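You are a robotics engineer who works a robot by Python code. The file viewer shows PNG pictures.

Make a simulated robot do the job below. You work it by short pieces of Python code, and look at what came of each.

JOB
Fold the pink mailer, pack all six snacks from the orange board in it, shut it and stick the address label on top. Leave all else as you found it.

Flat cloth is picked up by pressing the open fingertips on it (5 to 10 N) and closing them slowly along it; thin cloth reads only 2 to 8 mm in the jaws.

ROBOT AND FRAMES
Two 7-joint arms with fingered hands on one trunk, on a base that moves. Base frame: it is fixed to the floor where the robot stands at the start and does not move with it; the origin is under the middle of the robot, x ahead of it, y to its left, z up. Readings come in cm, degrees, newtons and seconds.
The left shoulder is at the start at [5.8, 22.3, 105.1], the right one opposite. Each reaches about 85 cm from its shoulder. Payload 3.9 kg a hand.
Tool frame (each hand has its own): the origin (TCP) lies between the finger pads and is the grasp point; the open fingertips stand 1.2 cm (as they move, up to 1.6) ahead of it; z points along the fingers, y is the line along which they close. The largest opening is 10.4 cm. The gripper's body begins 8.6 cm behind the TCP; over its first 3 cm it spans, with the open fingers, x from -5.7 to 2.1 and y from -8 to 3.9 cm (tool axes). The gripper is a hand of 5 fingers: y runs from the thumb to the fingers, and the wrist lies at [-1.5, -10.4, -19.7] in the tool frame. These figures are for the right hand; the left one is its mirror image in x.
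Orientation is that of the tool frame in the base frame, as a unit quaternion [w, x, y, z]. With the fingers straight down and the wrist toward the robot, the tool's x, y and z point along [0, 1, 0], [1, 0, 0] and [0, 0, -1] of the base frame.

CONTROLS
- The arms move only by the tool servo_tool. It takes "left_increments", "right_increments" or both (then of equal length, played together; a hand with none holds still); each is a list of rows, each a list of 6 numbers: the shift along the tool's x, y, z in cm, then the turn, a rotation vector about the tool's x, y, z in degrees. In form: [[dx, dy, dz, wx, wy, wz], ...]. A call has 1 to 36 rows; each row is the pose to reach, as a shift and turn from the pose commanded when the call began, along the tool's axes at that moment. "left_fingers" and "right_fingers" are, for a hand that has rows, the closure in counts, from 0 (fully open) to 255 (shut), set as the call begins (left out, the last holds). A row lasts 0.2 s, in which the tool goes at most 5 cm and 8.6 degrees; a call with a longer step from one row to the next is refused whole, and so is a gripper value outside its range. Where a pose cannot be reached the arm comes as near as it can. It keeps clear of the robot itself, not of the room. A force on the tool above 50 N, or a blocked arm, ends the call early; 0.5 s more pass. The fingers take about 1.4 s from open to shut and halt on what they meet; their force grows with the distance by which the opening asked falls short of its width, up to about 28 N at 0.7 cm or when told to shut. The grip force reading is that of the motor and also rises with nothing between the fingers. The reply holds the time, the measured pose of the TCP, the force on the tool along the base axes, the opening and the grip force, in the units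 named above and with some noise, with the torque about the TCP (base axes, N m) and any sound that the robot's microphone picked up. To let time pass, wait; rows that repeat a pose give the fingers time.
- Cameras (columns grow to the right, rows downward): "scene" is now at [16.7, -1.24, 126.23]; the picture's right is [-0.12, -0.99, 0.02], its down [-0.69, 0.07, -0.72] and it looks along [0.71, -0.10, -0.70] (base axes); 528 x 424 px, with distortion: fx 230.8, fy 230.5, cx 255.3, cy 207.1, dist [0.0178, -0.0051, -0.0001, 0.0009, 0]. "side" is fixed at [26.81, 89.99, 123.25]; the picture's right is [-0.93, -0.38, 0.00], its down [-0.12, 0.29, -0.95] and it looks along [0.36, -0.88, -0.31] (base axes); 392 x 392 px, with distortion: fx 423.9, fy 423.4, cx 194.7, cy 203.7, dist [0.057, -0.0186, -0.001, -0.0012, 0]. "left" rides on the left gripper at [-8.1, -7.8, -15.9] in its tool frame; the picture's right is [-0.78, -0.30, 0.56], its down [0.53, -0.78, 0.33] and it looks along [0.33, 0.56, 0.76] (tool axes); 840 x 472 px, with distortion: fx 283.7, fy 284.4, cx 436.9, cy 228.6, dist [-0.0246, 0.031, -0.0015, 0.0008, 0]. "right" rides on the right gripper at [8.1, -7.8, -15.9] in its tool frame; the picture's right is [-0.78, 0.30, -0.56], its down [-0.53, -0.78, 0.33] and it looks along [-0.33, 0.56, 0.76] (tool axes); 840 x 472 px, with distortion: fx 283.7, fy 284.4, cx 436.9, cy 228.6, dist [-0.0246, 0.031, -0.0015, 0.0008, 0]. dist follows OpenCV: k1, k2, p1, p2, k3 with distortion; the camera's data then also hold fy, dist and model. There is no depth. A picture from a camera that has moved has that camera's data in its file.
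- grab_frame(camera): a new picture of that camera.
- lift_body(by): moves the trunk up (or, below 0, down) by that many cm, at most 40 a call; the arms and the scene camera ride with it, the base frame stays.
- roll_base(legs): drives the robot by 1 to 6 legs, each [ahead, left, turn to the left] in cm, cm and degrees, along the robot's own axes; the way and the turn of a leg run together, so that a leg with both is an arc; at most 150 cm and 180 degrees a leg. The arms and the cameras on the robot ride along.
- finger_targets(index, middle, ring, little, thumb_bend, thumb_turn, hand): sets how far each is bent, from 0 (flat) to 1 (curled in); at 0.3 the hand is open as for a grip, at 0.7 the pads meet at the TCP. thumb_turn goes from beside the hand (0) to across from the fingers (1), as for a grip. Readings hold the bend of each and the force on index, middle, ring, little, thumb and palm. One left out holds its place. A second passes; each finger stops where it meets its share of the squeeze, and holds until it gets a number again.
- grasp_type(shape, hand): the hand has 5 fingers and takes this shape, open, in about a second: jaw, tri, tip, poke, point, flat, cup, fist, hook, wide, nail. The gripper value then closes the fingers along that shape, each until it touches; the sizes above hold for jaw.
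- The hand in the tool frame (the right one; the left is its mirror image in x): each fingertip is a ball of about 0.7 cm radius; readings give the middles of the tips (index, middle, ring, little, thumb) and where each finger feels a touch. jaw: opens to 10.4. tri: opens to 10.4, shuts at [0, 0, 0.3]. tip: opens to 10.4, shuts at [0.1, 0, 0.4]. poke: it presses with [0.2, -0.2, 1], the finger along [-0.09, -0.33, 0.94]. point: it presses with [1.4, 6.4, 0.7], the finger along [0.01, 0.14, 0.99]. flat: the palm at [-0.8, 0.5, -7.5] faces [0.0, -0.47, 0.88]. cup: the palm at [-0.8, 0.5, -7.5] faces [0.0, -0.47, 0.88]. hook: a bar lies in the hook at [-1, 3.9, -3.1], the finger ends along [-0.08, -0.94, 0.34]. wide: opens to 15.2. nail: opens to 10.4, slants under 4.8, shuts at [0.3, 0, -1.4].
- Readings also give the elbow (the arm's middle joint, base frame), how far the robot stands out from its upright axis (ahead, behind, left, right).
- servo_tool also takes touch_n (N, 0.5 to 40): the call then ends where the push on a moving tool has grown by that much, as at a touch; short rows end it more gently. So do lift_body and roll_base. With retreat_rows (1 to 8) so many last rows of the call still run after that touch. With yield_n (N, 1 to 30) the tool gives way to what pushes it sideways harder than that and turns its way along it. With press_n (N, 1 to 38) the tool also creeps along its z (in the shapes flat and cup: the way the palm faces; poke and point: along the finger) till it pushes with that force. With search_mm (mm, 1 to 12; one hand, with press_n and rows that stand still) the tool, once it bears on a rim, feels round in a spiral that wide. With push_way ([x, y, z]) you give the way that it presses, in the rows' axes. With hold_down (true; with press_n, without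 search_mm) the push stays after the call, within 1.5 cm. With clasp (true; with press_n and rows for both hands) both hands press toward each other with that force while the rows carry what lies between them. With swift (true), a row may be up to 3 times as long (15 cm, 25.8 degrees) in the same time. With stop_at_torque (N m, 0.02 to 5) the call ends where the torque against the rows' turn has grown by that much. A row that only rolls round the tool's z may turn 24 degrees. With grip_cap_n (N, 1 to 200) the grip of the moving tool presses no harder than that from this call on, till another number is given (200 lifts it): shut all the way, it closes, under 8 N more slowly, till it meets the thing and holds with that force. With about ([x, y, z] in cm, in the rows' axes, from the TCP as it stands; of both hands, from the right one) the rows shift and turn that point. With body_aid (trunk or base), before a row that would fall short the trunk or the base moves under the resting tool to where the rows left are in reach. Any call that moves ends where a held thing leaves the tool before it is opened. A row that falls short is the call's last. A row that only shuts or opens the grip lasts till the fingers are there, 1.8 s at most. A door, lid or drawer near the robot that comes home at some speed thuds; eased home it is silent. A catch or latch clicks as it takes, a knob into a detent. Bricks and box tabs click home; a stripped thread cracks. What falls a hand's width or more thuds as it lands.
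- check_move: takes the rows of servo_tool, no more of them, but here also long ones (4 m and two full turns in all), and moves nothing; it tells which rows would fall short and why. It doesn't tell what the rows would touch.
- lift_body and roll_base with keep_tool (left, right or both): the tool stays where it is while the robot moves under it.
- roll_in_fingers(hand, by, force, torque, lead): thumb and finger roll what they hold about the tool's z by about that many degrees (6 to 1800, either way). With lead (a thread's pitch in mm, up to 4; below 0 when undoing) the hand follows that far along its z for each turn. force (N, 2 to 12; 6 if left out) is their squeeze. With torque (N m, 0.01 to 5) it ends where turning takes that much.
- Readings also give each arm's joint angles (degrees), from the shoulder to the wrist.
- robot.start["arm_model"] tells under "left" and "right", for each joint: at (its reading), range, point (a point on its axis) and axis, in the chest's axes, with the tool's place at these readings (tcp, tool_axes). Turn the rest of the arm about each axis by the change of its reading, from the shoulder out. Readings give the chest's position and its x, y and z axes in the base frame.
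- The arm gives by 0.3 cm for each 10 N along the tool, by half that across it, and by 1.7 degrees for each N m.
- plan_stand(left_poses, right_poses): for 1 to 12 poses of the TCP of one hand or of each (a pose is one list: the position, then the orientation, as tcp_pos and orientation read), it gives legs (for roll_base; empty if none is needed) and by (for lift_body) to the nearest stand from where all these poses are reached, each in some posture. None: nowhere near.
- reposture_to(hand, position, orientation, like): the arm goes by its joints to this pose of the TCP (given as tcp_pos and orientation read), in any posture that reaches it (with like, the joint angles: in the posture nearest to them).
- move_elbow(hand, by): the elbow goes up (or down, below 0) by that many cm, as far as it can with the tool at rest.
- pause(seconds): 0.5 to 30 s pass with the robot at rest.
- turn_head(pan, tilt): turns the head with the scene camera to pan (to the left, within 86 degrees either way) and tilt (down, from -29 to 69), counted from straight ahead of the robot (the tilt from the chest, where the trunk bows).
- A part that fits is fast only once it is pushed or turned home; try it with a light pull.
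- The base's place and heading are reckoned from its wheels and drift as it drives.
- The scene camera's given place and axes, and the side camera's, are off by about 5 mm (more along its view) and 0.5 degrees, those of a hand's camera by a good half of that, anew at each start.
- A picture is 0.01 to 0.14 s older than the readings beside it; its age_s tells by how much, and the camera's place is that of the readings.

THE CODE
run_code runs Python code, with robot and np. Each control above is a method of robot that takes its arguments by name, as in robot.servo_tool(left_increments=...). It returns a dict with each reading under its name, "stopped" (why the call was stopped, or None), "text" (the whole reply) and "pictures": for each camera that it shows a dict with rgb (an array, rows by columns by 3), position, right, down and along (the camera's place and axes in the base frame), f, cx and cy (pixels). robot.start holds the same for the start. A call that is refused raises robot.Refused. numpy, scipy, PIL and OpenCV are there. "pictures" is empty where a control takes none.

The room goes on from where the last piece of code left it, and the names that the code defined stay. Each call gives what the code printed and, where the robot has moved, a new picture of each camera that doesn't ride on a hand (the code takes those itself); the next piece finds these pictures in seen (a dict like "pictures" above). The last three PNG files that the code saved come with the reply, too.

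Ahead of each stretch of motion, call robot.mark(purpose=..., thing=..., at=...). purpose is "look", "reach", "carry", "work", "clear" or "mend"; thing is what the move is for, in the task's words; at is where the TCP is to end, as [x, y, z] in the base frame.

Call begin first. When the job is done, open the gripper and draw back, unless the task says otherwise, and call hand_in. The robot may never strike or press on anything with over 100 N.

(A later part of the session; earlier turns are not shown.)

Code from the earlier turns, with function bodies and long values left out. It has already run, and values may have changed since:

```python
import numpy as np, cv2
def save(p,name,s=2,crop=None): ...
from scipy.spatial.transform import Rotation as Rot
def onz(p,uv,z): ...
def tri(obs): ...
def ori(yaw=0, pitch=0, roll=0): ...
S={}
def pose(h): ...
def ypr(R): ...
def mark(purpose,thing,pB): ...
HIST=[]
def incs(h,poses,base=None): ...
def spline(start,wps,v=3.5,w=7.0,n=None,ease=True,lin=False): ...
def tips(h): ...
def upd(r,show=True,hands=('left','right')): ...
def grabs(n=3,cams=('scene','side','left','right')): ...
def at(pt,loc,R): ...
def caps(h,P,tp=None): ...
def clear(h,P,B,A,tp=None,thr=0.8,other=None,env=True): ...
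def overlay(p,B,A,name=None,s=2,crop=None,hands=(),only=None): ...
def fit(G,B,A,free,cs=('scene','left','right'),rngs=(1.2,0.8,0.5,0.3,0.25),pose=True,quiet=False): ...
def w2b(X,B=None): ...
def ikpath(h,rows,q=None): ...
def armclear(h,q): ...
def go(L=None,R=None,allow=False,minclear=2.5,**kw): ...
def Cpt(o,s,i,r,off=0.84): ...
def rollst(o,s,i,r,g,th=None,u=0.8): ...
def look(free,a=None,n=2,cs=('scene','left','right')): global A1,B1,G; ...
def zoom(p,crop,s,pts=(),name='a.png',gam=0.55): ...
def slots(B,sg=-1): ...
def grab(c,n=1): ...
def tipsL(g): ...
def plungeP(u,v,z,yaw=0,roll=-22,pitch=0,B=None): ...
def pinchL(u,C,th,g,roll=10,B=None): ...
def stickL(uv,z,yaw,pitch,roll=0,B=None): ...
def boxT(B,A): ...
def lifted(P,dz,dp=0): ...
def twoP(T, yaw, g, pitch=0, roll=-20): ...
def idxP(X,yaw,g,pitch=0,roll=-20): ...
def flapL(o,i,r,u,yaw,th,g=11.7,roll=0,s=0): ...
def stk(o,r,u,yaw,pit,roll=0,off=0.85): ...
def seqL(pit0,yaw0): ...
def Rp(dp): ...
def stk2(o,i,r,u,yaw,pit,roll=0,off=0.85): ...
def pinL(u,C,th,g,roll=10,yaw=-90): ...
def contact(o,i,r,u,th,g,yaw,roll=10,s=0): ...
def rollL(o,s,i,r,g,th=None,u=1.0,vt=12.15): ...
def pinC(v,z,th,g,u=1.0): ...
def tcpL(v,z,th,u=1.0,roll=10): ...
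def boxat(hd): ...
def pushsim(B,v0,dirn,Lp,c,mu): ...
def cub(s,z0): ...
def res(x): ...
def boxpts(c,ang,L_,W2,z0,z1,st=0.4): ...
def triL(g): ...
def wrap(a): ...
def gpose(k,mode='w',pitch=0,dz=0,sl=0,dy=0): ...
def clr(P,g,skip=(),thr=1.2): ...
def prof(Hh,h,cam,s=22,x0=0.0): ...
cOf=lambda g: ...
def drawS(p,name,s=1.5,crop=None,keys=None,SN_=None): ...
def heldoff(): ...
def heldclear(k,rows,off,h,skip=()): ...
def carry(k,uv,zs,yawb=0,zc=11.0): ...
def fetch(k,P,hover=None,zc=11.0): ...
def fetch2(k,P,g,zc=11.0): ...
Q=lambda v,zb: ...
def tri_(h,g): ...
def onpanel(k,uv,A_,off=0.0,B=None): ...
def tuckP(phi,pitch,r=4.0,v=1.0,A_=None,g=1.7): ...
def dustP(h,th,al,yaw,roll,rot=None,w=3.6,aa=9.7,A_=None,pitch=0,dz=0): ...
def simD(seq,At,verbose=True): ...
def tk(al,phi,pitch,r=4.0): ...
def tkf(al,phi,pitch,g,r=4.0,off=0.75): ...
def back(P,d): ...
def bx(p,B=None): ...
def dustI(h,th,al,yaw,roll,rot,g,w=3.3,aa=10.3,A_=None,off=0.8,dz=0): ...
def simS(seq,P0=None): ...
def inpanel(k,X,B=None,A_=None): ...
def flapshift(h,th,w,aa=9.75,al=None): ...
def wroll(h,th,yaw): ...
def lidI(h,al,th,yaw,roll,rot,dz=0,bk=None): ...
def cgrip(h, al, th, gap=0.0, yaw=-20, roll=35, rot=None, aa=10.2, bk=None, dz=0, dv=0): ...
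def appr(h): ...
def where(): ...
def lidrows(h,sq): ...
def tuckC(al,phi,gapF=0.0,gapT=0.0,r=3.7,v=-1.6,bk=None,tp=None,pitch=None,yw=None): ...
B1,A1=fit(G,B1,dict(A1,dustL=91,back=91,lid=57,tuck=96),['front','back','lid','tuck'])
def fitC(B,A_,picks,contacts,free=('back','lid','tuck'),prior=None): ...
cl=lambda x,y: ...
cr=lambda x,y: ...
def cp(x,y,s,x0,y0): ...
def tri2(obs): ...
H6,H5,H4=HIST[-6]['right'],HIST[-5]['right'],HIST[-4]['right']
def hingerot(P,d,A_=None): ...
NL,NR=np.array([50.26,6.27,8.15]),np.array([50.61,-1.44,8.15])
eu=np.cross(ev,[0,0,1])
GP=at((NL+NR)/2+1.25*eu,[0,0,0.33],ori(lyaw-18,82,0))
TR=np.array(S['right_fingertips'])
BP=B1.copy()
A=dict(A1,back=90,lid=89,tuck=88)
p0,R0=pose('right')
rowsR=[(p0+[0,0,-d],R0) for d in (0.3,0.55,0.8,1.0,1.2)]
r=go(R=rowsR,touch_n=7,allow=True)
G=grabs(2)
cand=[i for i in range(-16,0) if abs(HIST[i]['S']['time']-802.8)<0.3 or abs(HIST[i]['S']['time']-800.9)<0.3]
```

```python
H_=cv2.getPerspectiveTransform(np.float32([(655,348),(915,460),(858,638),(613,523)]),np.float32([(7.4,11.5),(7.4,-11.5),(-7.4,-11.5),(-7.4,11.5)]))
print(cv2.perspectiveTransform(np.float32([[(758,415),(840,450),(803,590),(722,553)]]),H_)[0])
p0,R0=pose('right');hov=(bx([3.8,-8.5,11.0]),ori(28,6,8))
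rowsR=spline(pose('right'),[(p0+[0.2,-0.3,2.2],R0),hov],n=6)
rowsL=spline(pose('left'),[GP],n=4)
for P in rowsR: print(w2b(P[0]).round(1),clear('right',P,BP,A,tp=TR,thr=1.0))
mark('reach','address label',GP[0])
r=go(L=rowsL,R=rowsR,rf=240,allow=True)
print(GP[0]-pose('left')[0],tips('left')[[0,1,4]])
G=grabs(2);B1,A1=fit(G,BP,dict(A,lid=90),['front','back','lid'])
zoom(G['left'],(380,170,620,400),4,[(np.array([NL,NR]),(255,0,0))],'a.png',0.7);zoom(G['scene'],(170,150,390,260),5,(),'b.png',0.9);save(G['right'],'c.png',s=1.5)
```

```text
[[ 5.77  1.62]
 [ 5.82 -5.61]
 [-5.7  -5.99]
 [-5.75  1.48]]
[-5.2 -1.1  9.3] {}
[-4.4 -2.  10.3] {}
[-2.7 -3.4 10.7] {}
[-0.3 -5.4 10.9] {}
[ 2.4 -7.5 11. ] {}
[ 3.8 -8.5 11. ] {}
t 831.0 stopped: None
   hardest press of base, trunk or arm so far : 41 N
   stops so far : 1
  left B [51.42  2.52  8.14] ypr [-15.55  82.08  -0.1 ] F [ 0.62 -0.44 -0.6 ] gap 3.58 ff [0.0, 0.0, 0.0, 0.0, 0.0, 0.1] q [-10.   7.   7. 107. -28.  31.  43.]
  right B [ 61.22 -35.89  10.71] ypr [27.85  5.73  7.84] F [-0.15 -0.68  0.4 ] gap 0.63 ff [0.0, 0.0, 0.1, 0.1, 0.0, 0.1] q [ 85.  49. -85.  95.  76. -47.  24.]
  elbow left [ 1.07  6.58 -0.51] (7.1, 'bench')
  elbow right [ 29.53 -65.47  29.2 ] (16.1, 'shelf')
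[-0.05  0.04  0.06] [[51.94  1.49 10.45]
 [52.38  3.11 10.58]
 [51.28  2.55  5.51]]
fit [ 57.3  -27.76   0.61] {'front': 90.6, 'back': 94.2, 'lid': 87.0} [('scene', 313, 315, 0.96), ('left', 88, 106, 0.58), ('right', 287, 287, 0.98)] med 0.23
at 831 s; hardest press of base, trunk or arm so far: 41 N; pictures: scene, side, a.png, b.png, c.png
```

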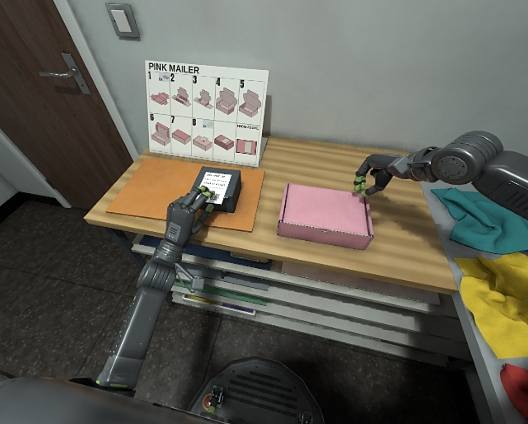

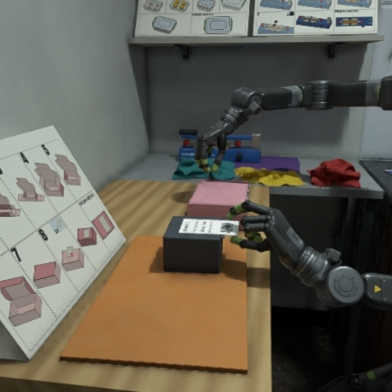

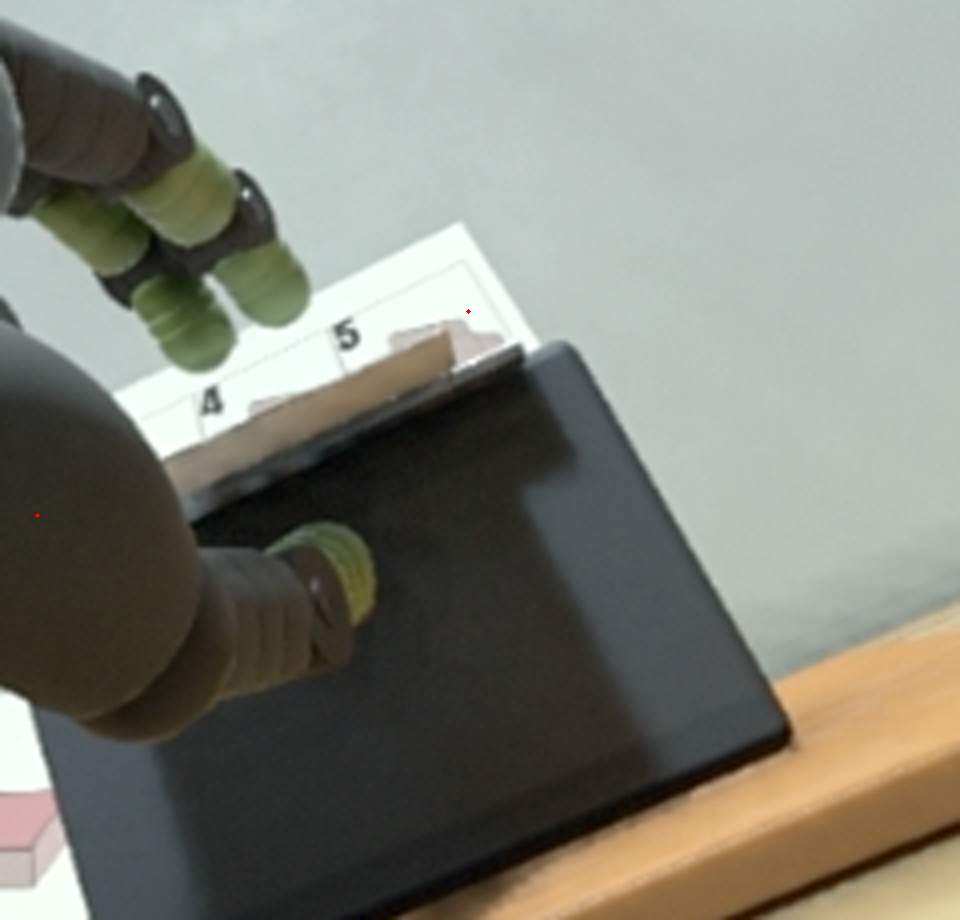

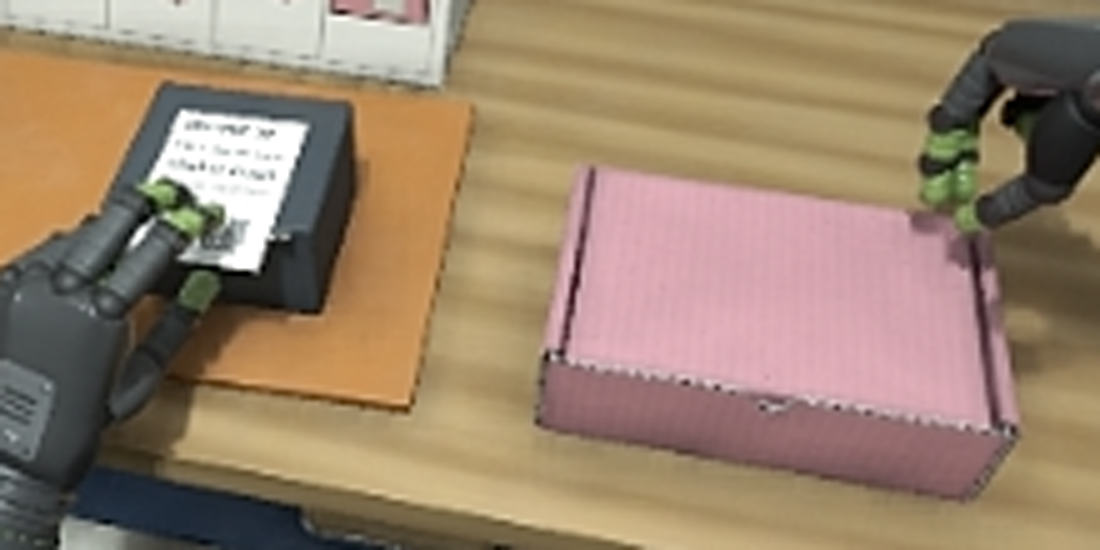

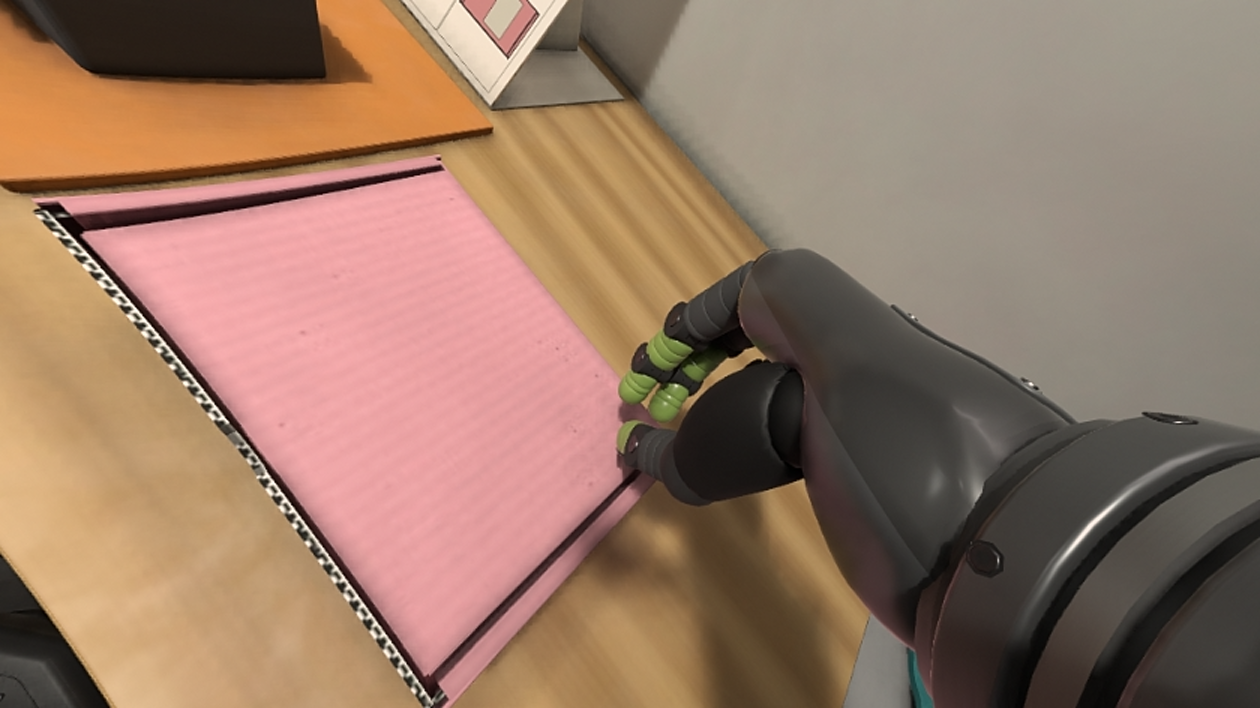

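```python
BP=B1.copy();A=dict(A1,tuck=88)
oL=(G['left'],cp(451,330,4,380,170));oS=(G['scene'],cp(258,272,5,170,150))
oR=[(H6,cp(338,582,5,30,110)),(H5,cp(338,356,5,20,100)),(H4,cp(298,229,4,0,50))]
print(tri([oL,oS]),tri([oL]+oR),tri([oL,oS]+oR))
for z in (7.9,8.0,8.15):
    print(z,[onz(G['scene'],cp(*x,5,170,150),z) for x in [(258,272),(308,122),(177,109)]],onz(*oL,z))
zoom(G['side'],(160,195,270,260),9,[(np.array([NL,NR]),(255,0,0)),(tips('left')[[0,1,4]],(0,0,255))],'a.png',0.7)
```

```text
(array([50.94, -1.17,  8.07]), [1.5, 0.4]) (array([50.64, -1.1 ,  8.03]), [0.6, 0.9, 1.2, 2.8]) (array([50.69, -1.21,  8.09]), [2.4, 0.8, 1.3, 2.1, 1.4])
7.9 [array([[51.06, -1.21,  7.9 ]]), array([[62.96, -0.48,  7.9 ]]), array([[62.41,  7.46,  7.9 ]])] [[50.3  -1.06  7.9 ]]
8.0 [array([[50.98, -1.25,  8.  ]]), array([[62.85, -0.52,  8.  ]]), array([[62.3 ,  7.41,  8.  ]])] [[50.62 -1.07  8.  ]]
8.15 [array([[50.86, -1.31,  8.15]]), array([[62.69, -0.58,  8.15]]), array([[62.14,  7.32,  8.15]])] [[51.1  -1.08  8.15]]
at 831 s; hardest press of base, trunk or arm so far: 41 N; pictures: a.png
```

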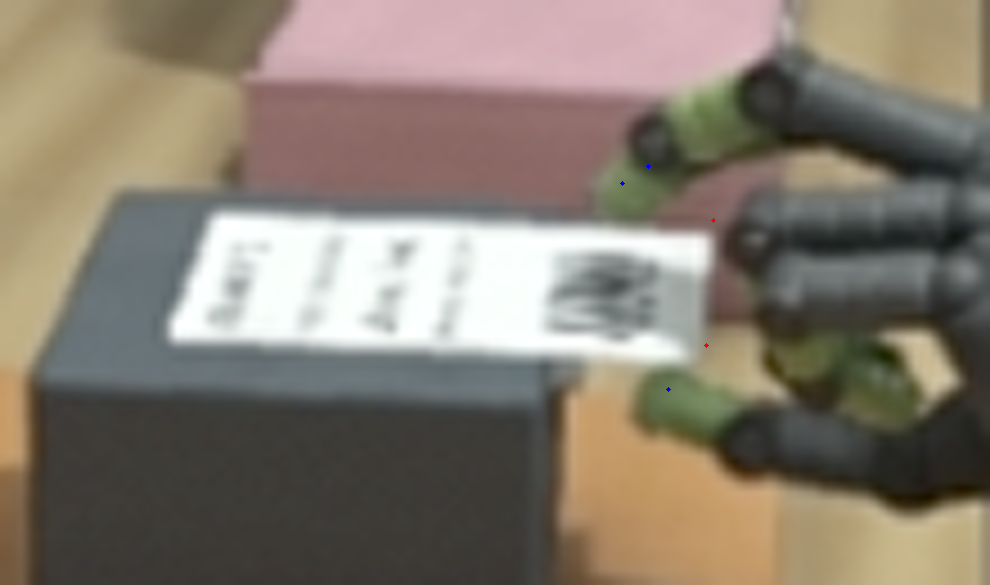

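```python
mark('reach','address label',GP[0])
r=robot.servo_tool(left_increments=[[0]*6],left_fingers=255,grip_cap_n=9);upd(r)
print(tips('left')[[0,1,4]],S['left_fingertips'])
p0,R0=pose('left');Pgrab=(p0.copy(),R0.copy())
rowsL=[(p0-a_*eu+[0,0,b_],R0) for a_,b_ in [(0.25,0.25),(0.6,0.65),(0.95,1.1),(1.3,1.6),(1.5,2.1)]]
mark('carry','address label',rowsL[-1][0])
r=go(L=rowsL,touch_n=10,allow=True);print(r.get('heard'))
G=grabs(2);zoom(G['side'],(150,185,280,265),8,(),'a.png',0.7);zoom(G['scene'],(150,150,280,250),7,(),'b.png',0.9);zoom(G['left'],(380,170,620,400),4,(),'c.png',0.7)
```

```text
t 832.9 stopped: None
   left_mean force : [-0.14, -0.03, 0.64]
   left_touch : [[-0.92, -0.06, 0.52], [0.86, 0.01, 0.58], None, None, [0.05, -0.11, 0.16]]
   right_mean force : [-0.05, 0.07, 0.01]
   hardest press of base, trunk or arm so far : 41 N
   stops so far : 1
  left B [51.36  2.56  8.22] ypr [-15.43  82.2   -0.09] F [ 0.42 -0.4   3.2 ] gap 0.02 ff [3.8, 2.5, 0.0, 0.1, 2.9, 0.1] q [-10.   7.   7. 107. -28.  31.  43.]
  right B [ 61.19 -35.89  10.72] ypr [27.85  5.73  7.84] F [-0.46 -0.21 -0.4 ] gap 0.63 ff [0.0, 0.0, 0.0, 0.1, 0.0, 0.0] q [ 85.  49. -85.  95.  76. -47.  24.]
[[51.57  1.59  8.65]
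 [52.07  3.25  8.7 ]
 [51.59  2.48  7.39]] [[-0.88, 0.49, 0.4], [0.86, 0.54, 0.43], [2.47, -0.66, -5.6], [3.59, -0.8, -6.27], [-0.01, -0.79, 0.35]]
t 834.4 stopped: None
   left_touch : [[-0.8, -0.12, 0.28], [0.94, -0.13, 0.43], None, None, [-0.01, -0.28, 0.37]]
   hardest press of base, trunk or arm so far : 41 N
   stops so far : 1
  left B [49.74  2.4  10.36] ypr [-15.38  82.03  -0.03] F [-0.    0.92  0.5 ] gap 0.02 ff [4.1, 3.6, 0.0, 0.0, 8.1, 0.0] q [-13.   8.   7. 113. -28.  27.  44.]
  right B [ 61.2  -35.87  10.72] ypr [27.85  5.73  7.84] F [-0.73 -0.04  0.9 ] gap 0.63 ff [0.1, 0.0, 0.1, 0.0, 0.0, 0.1] q [ 85.  49. -85.  95.  76. -47.  24.]
  elbow left [-0.24  7.18 -0.  ] (8.9, 'bench')
None
at 834 s; hardest press of base, trunk or arm so far: 41 N; pictures: scene, side, a.png, b.png, c.png
```

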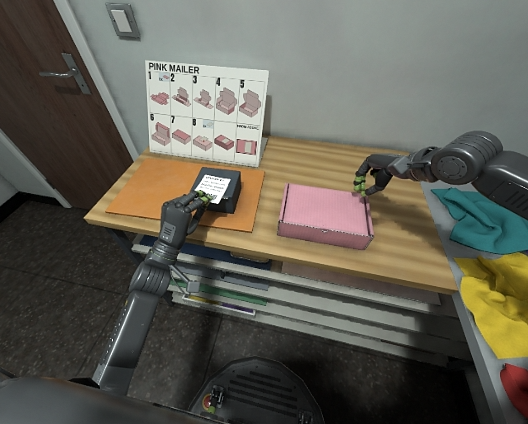

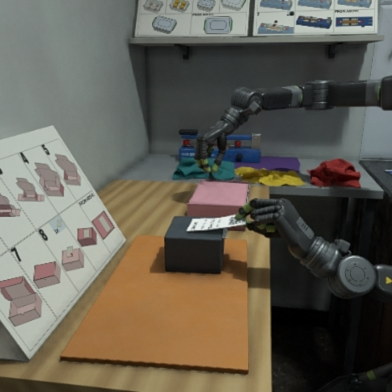

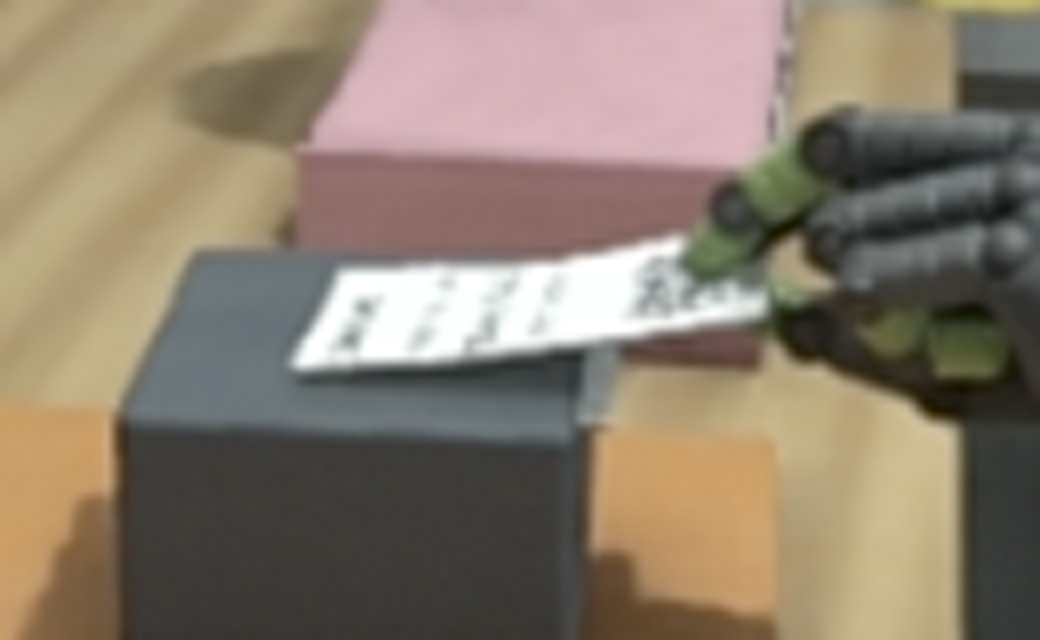

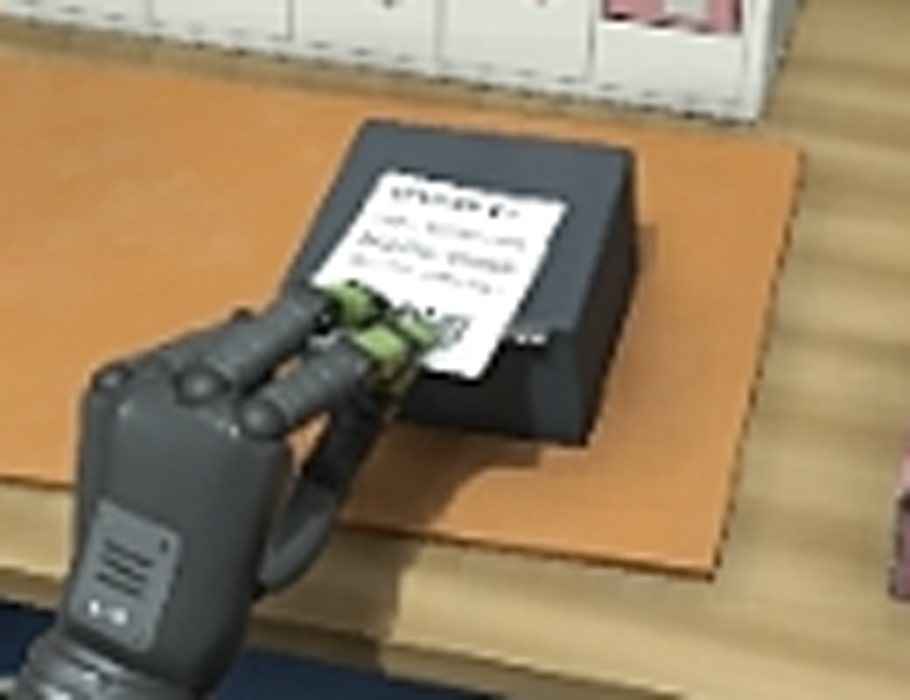

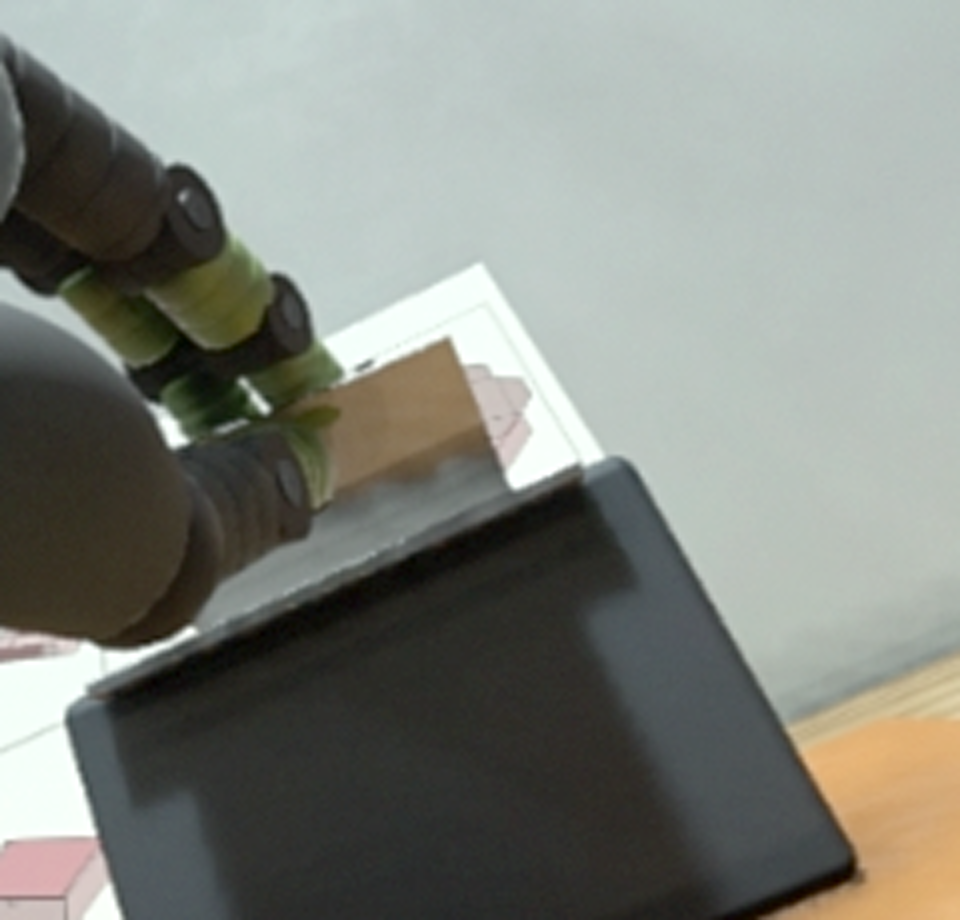

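```python
p0,R0=pose('left')
w=[(p0+[-0.3,-0.3,2.6],ori(-15.4,84,0)),(p0+[-0.2,-2.5,4.8],ori(-15.6,85,0))]
rowsL=spline(pose('left'),w,v=2.5)
mark('carry','address label',rowsL[-1][0])
r=go(L=rowsL,allow=True)
G=grabs(3);zoom(G['side'],(150,170,280,255),8,(),'a.png',0.7);zoom(G['scene'],(150,140,280,240),7,(),'b.png',0.9);zoom(G['left'],(380,170,620,400),4,(),'c.png',0.7)
```

```text
t 835.6 stopped: None
   left_touch : [[-0.81, -0.11, 0.33], [0.97, -0.11, 0.37], None, None, [0.07, -0.21, 0.32]]
   hardest press of base, trunk or arm so far : 41 N
   stops so far : 1
  left B [49.55 -0.12 15.22] ypr [-15.37  84.78  -0.08] F [-0.01 -0.51 -0.7 ] gap 0.02 ff [4.1, 3.6, 0.0, 0.1, 8.1, 0.0] q [-11.   8.   4. 120. -29.  21.  44.]
  right B [ 61.21 -35.89  10.71] ypr [27.85  5.73  7.84] F [-0.59  0.13 -0.3 ] gap 0.63 ff [0.1, 0.0, 0.0, 0.0, 0.0, 0.0] q [ 85.  49. -85.  95.  76. -47.  24.]
  elbow left [0.69 6.67 0.06] (10.0, 'bench')
at 836 s; hardest press of base, trunk or arm so far: 41 N; pictures: scene, side, a.png, b.png, c.png
```

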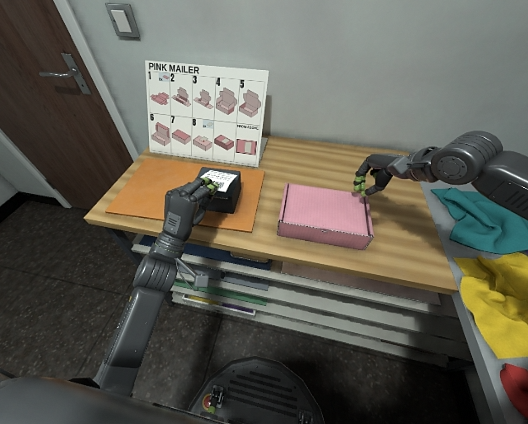

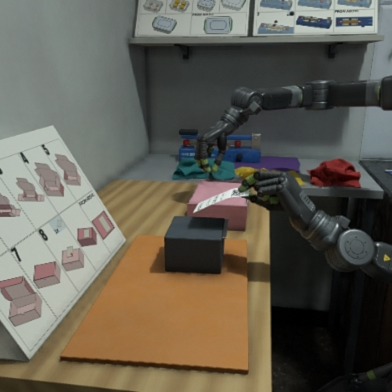

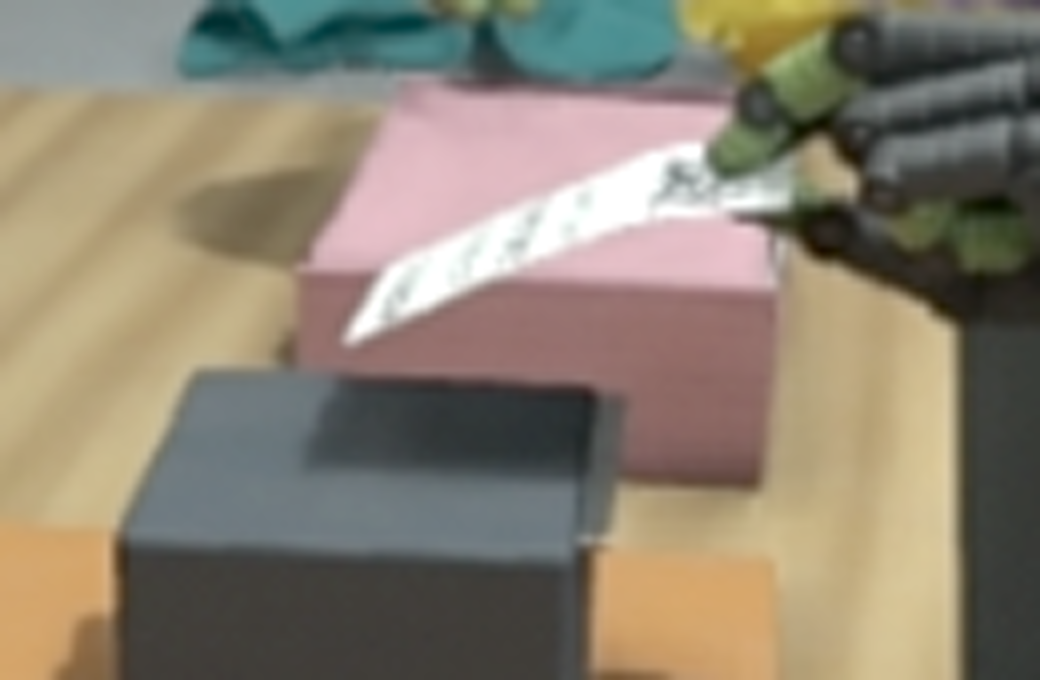

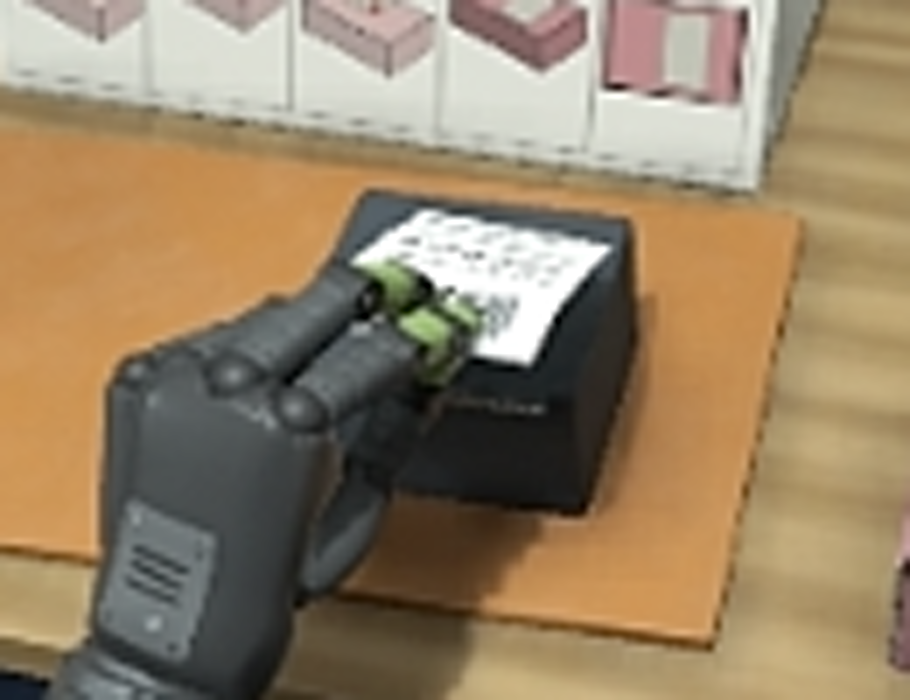

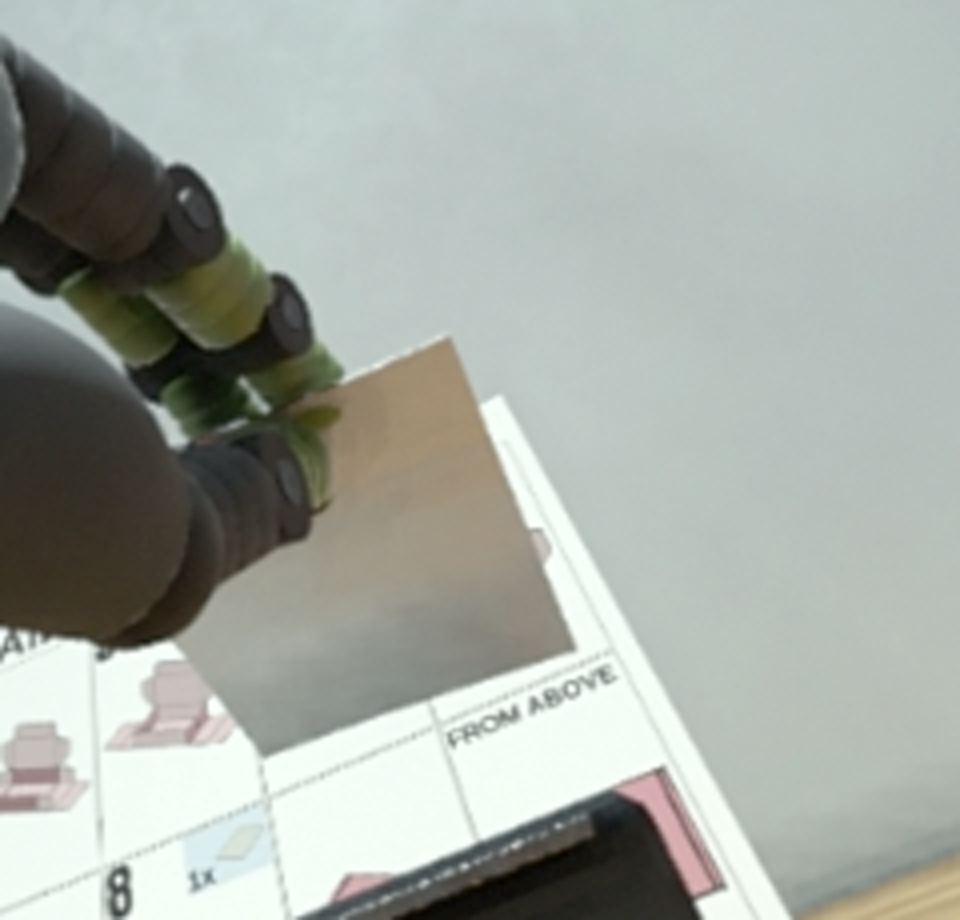

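```python
cs_=lambda x,y:(G['scene'],cp(x,y,7,150,140));cl_=lambda x,y:(G['left'],cp(x,y,4,380,170));cd_=lambda x,y:(G['side'],cp(x,y,8,150,170))
C={}
for nm,o in (('FL',[cs_(420,210),cl_(266,757)]),('FR',[cs_(612,243),cl_(576,650)]),('NR',[cs_(532,366),cl_(449,337)]),('FLs',[cs_(420,210),cl_(266,757),cd_(345,343)]),('FRs',[cs_(612,243),cl_(576,650),cd_(388,265)])):
    C[nm],e=tri(o);print(nm,C[nm],e)
print(np.linalg.norm(C['FL']-C['FR']),np.linalg.norm(C['FR']-C['NR']),np.degrees(np.arctan2(*(C['FR']-C['NR'])[[1,0]])),np.degrees(np.arctan2(*(C['FL']-C['FR'])[[1,0]]))-90,tips('left')[[0,1,4]])
print(BP,A)
def onlid(x,y,c='scene',s=5,x0=170,y0=150,z=6.7): return w2b(onz(G[c],cp(x,y,s,x0,y0),z)[0])
overlay(G['scene'],BP,A,'a.png',s=8,crop=(265,170,385,260),only=('lid','front','outerL','outerR'));overlay(G['right'],BP,A,'c.png',s=1.5,only=('lid','front','outerL','outerR'))
```

```text
FL [59.55  4.42 11.51] [0.0, 0.1]
FR [59.89 -3.22 10.97] [0.2, 0.7]
NR [48.99 -3.67 15.09] [0.5, 1.7]
FLs [59.48  4.45 11.39] [0.5, 1.4, 1.2]
FRs [59.66 -3.21 10.91] [0.8, 1.0, 1.1]
7.66944011438123 11.66350530573968 2.3924229916365163 2.506388487301024 [[49.75 -1.03 15.55]
 [50.2   0.66 15.57]
 [49.71 -0.17 14.55]]
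[ 57.3  -27.76   0.61] {'front': 90.6, 'back': 94.2, 'dustL': 90.0, 'bearL': 90.0, 'fearR': 90.0, 'bearR': 90.0, 'outerR': 90.0, 'stripR': 90.0, 'innerR': 90.0, 'lid': 87.0, 'rise': 0.0, 'fearL': 90.0, 'outerL': 90.0, 'innerL': 90.0, 'stripL': 90.0, 'dustR': 90.0, 'tuck': 88}
at 836 s; hardest press of base, trunk or arm so far: 41 N; pictures: a.png, c.png
```

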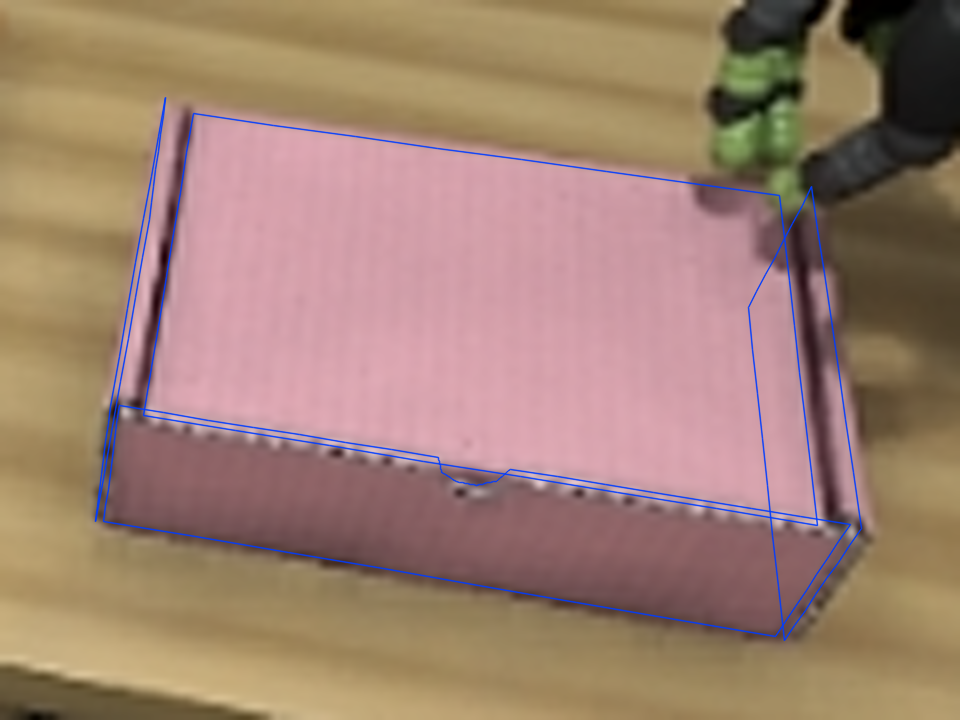

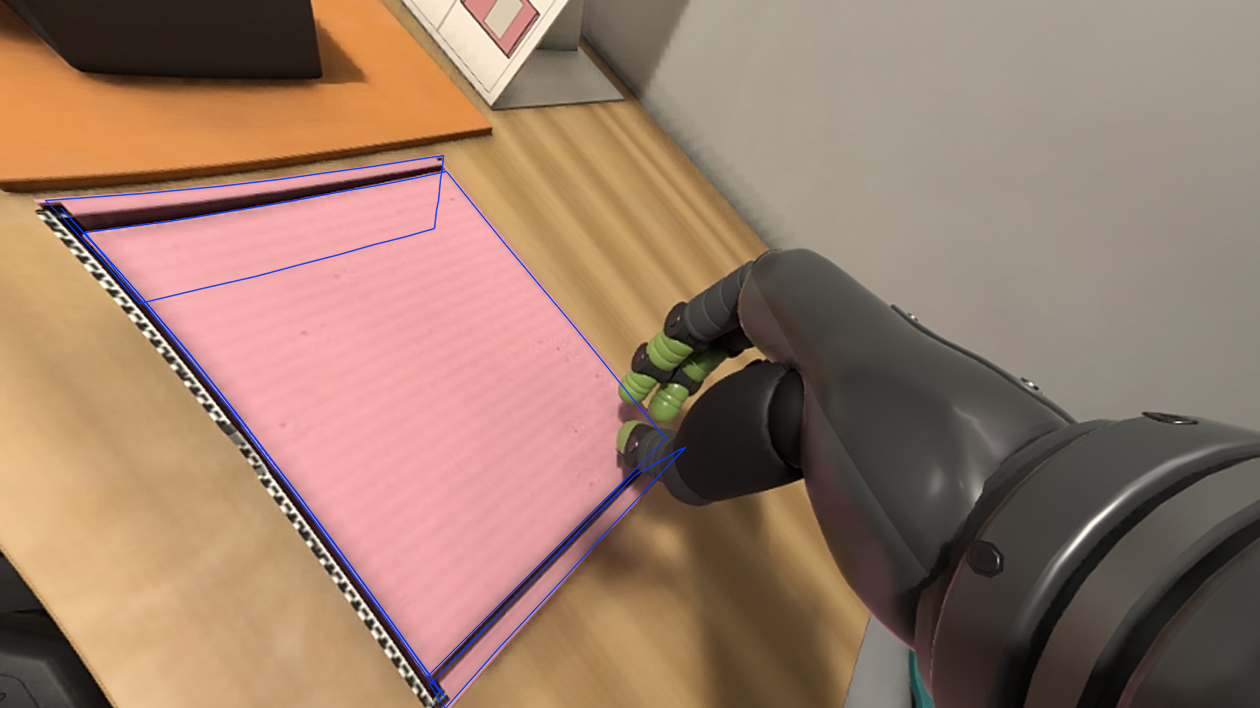

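```python
p0,R0=pose('left');Pn=(tips('left')[[0,1]].mean(0)+tips('left')[4])/2;locP=R0.T@(Pn-p0)
Fc=(C['FL']+C['FR'])/2;lyaw=2.45;Rz=lambda d:Rot.from_euler('z',d,degrees=True).as_matrix()
relF=Rz(-lyaw)@(Fc-Pn);print(Pn,locP,relF)
Rrel=Rz(-lyaw)@R0
def labP(u,z,dp=0,v=-1.7,dyaw=0):
    R=Rz(BP[2]+dyaw)@Rot.from_euler('y',dp,degrees=True).as_matrix()@Rot.from_euler('x',-3.0,degrees=True).as_matrix()@Rrel
    return at(bx([u,v-0.3,z]),locP,R)
over=labP(5.8-relF[0],6.75-relF[2]+1.5)
rowsL=spline(pose('left'),[(np.array([51.0,-14,15.3]),Rz(-1)@R0),(over[0]+[-0.3,3.5,1.3],over[1]),over],v=3.5)
lay=[labP(-4.15,10.6,0),labP(-4.45,9.7,9),labP(-4.7,8.9,18),labP(-4.75,8.6,22)]
CR=caps('right',pose('right'))
for P,(q,ep,er,pts) in zip(rowsL+lay,ikpath('left',rowsL+lay)):
    print(P[0].round(1),ypr(P[1]).round(),np.round(q),round(ep,1),armclear('left',q),pts[3].round(),{k_:v_ for k_,v_ in clear('left',P,BP,A,thr=1.5,other=CR).items() if 'label' not in k_})
print(robot.check_move(left_increments=incs('left',rowsL+lay))['text'])
```

```text
[49.84 -0.18 15.06] [ 0.02 -0.13  0.31] [ 9.9   0.36 -3.82]
[49.7 -1.8 15.2] [-15.  85.  -0.] [-11.   6.   1. 120. -31.  19.  43.] 0.0 (9.7, 'bench') [ 1.  6. -0.] {}
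[50.  -5.1 15.3] [-16.  85.  -0.] [-10.   2.  -3. 120. -33.  18.  40.] 0.0 (9.4, 'bench') [ 1.  4. -0.] {}
[50.4 -8.5 15.3] [-16.  85.  -0.] [ -9.  -1.  -7. 119. -35.  17.  37.] 0.0 (9.1, 'bench') [ 2.  1. -0.] {}
[ 50.7 -11.8  15.3] [-16.  85.  -0.] [ -8.  -5. -10. 117. -37.  17.  33.] 0.0 (8.8, 'bench') [ 2. -1. -0.] {}
[ 51.1 -15.1  15.3] [-16.  85.  -0.] [ -8. -10. -13. 115. -38.  17.  30.] 0.0 (8.4, 'bench') [ 3. -4. -0.] {}
[ 51.6 -18.4  15. ] [-17.  85.  -1.] [ -7. -15. -15. 111. -39.  19.  26.] 0.0 (7.8, 'bench') [ 3. -7.  1.] {}
[ 52.1 -21.7  14.5] [-17.  85.  -2.] [ -7. -20. -16. 106. -38.  22.  21.] 0.0 (7.0, 'bench') [ 3. -9.  1.] {}
[ 52.5 -25.   13.8] [-17.  86.  -3.] [ -6. -23. -18. 101. -32.  24.  12.] 0.0 (6.3, 'bench') [  4. -11.   2.] {}
[ 52.8 -28.2  12.9] [-17.  86.  -3.] [ -3. -23. -22.  95. -18.  26.  -3.] 0.0 (5.6, 'bench') [  5. -11.   2.] {}
[ 52.9 -29.7  12.2] [-17.  86.  -3.] [ -2. -23. -24.  91. -12.  28.  -9.] 0.0 (5.2, 'bench') [  6. -11.   2.] {}
[ 52.9 -29.7  10.8] [-17.  86.  -3.] [ -2. -22. -24.  89. -10.  30. -10.] 0.0 (4.9, 'bench') [  6. -10.   2.] {'front:thumb1': 0.5, 'lid:thumb1': 0.71, 'tuck:thumb1': 0.75, 'front:thumb2': 1.0, 'lid:thumb2': 1.23, 'tuck:thumb2': 1.28}
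[ 52.6 -29.7   9.9] [-17.  77.  -6.] [ -5. -23. -25.  95.  -4.  18. -16.] 0.0 (6.9, 'bench') [  4. -11.   2.] {'front:thumb1': 0.78, 'front:thumb2': 0.89, 'lid:thumb1': 0.98, 'tuck:thumb1': 0.98, 'lid:thumb2': 1.11, 'tuck:thumb2': 1.2}
[ 52.4 -29.7   9.1] [-16.  68.  -8.] [ -6. -23. -27. 100.  37.   8. -55.] 0.0 (8.7, 'bench') [  4. -11.   2.] {'front:thumb2': 0.65, 'lid:thumb2': 0.86, 'tuck:thumb2': 0.97, 'front:thumb1': 1.12, 'tuck:thumb1': 1.3, 'lid:thumb1': 1.32}
[ 52.4 -29.7   8.9] [-15.  65.  -9.] [ -6. -23. -29. 102.  80.   8. -97.] 0.0 (9.4, 'bench') [  4. -11.   2.] {'front:thumb2': 0.54, 'lid:thumb2': 0.75, 'tuck:thumb2': 0.87, 'front:thumb1': 1.23, 'tuck:thumb1': 1.4, 'lid:thumb1': 1.43}
every row is in reach
left fingertips at the last pose, as now bent (base frame): [[58.0, -18.5, 93.3], [58.1, -16.8, 93.0], [51.4, -14.6, 94.9], [51.0, -13.3, 94.8], [57.3, -17.8, 92.2]]
at 836 s; hardest press of base, trunk or arm so far: 41 N; pictures: scene, side
```

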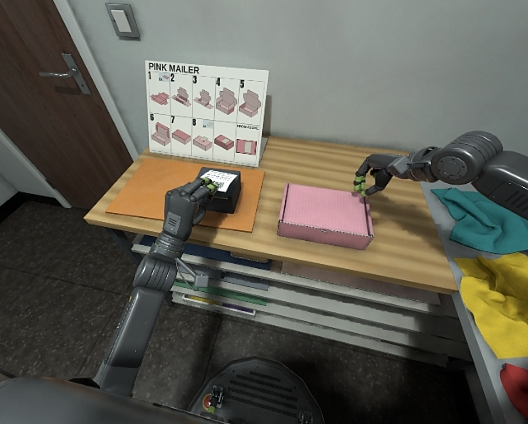

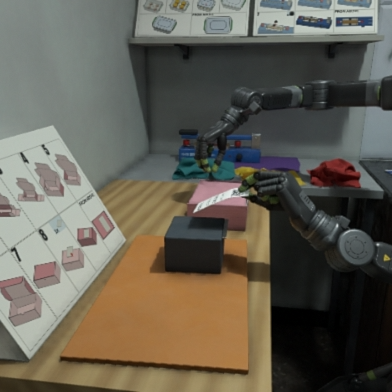

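```python
mark('carry','address label',over[0])
r=go(L=rowsL,allow=True);print(over[0]-pose('left')[0])
G=grabs(3);B1,A1=fit(G,BP,A,[],cs=('scene','right'));zoom(G['scene'],(265,160,395,270),7,(),'b.png',0.9);save(G['right'],'a.png',s=1.5);zoom(G['left'],(380,170,620,400),4,(),'c.png',0.7)
```

```text
t 841.2 stopped: None
   left_touch : [[-0.79, -0.03, 0.25], [0.89, -0.1, 0.25], None, None, [-0.04, -0.25, 0.27]]
   hardest press of base, trunk or arm so far : 41 N
   stops so far : 1
  left B [ 52.98 -29.69  12.08] ypr [-17.28  85.76  -2.82] F [-0.11 -0.49 -0.1 ] gap 0.02 ff [3.9, 3.6, 0.0, 0.0, 7.0, 0.1] q [ 23.   6. -62.  92.  73.  50. -66.]
  right B [ 61.27 -35.91  10.66] ypr [27.85  5.69  7.94] F [ 0.81 -0.49  0.  ] gap 0.63 ff [0.1, 0.1, 0.0, 0.0, 0.0, 0.1] q [ 85.  49. -85.  95.  76. -47.  25.]
  elbow left [18.95  3.99  1.63] (5.3, 'bench')
[-0.05 -0.03  0.15]
fit [ 57.29 -27.73   0.53] {} [('scene', 262, 266, 0.95), ('right', 199, 200, 0.96)] med 0.19
at 841 s; hardest press of base, trunk or arm so far: 41 N; pictures: scene, side, b.png, a.png, c.png
```

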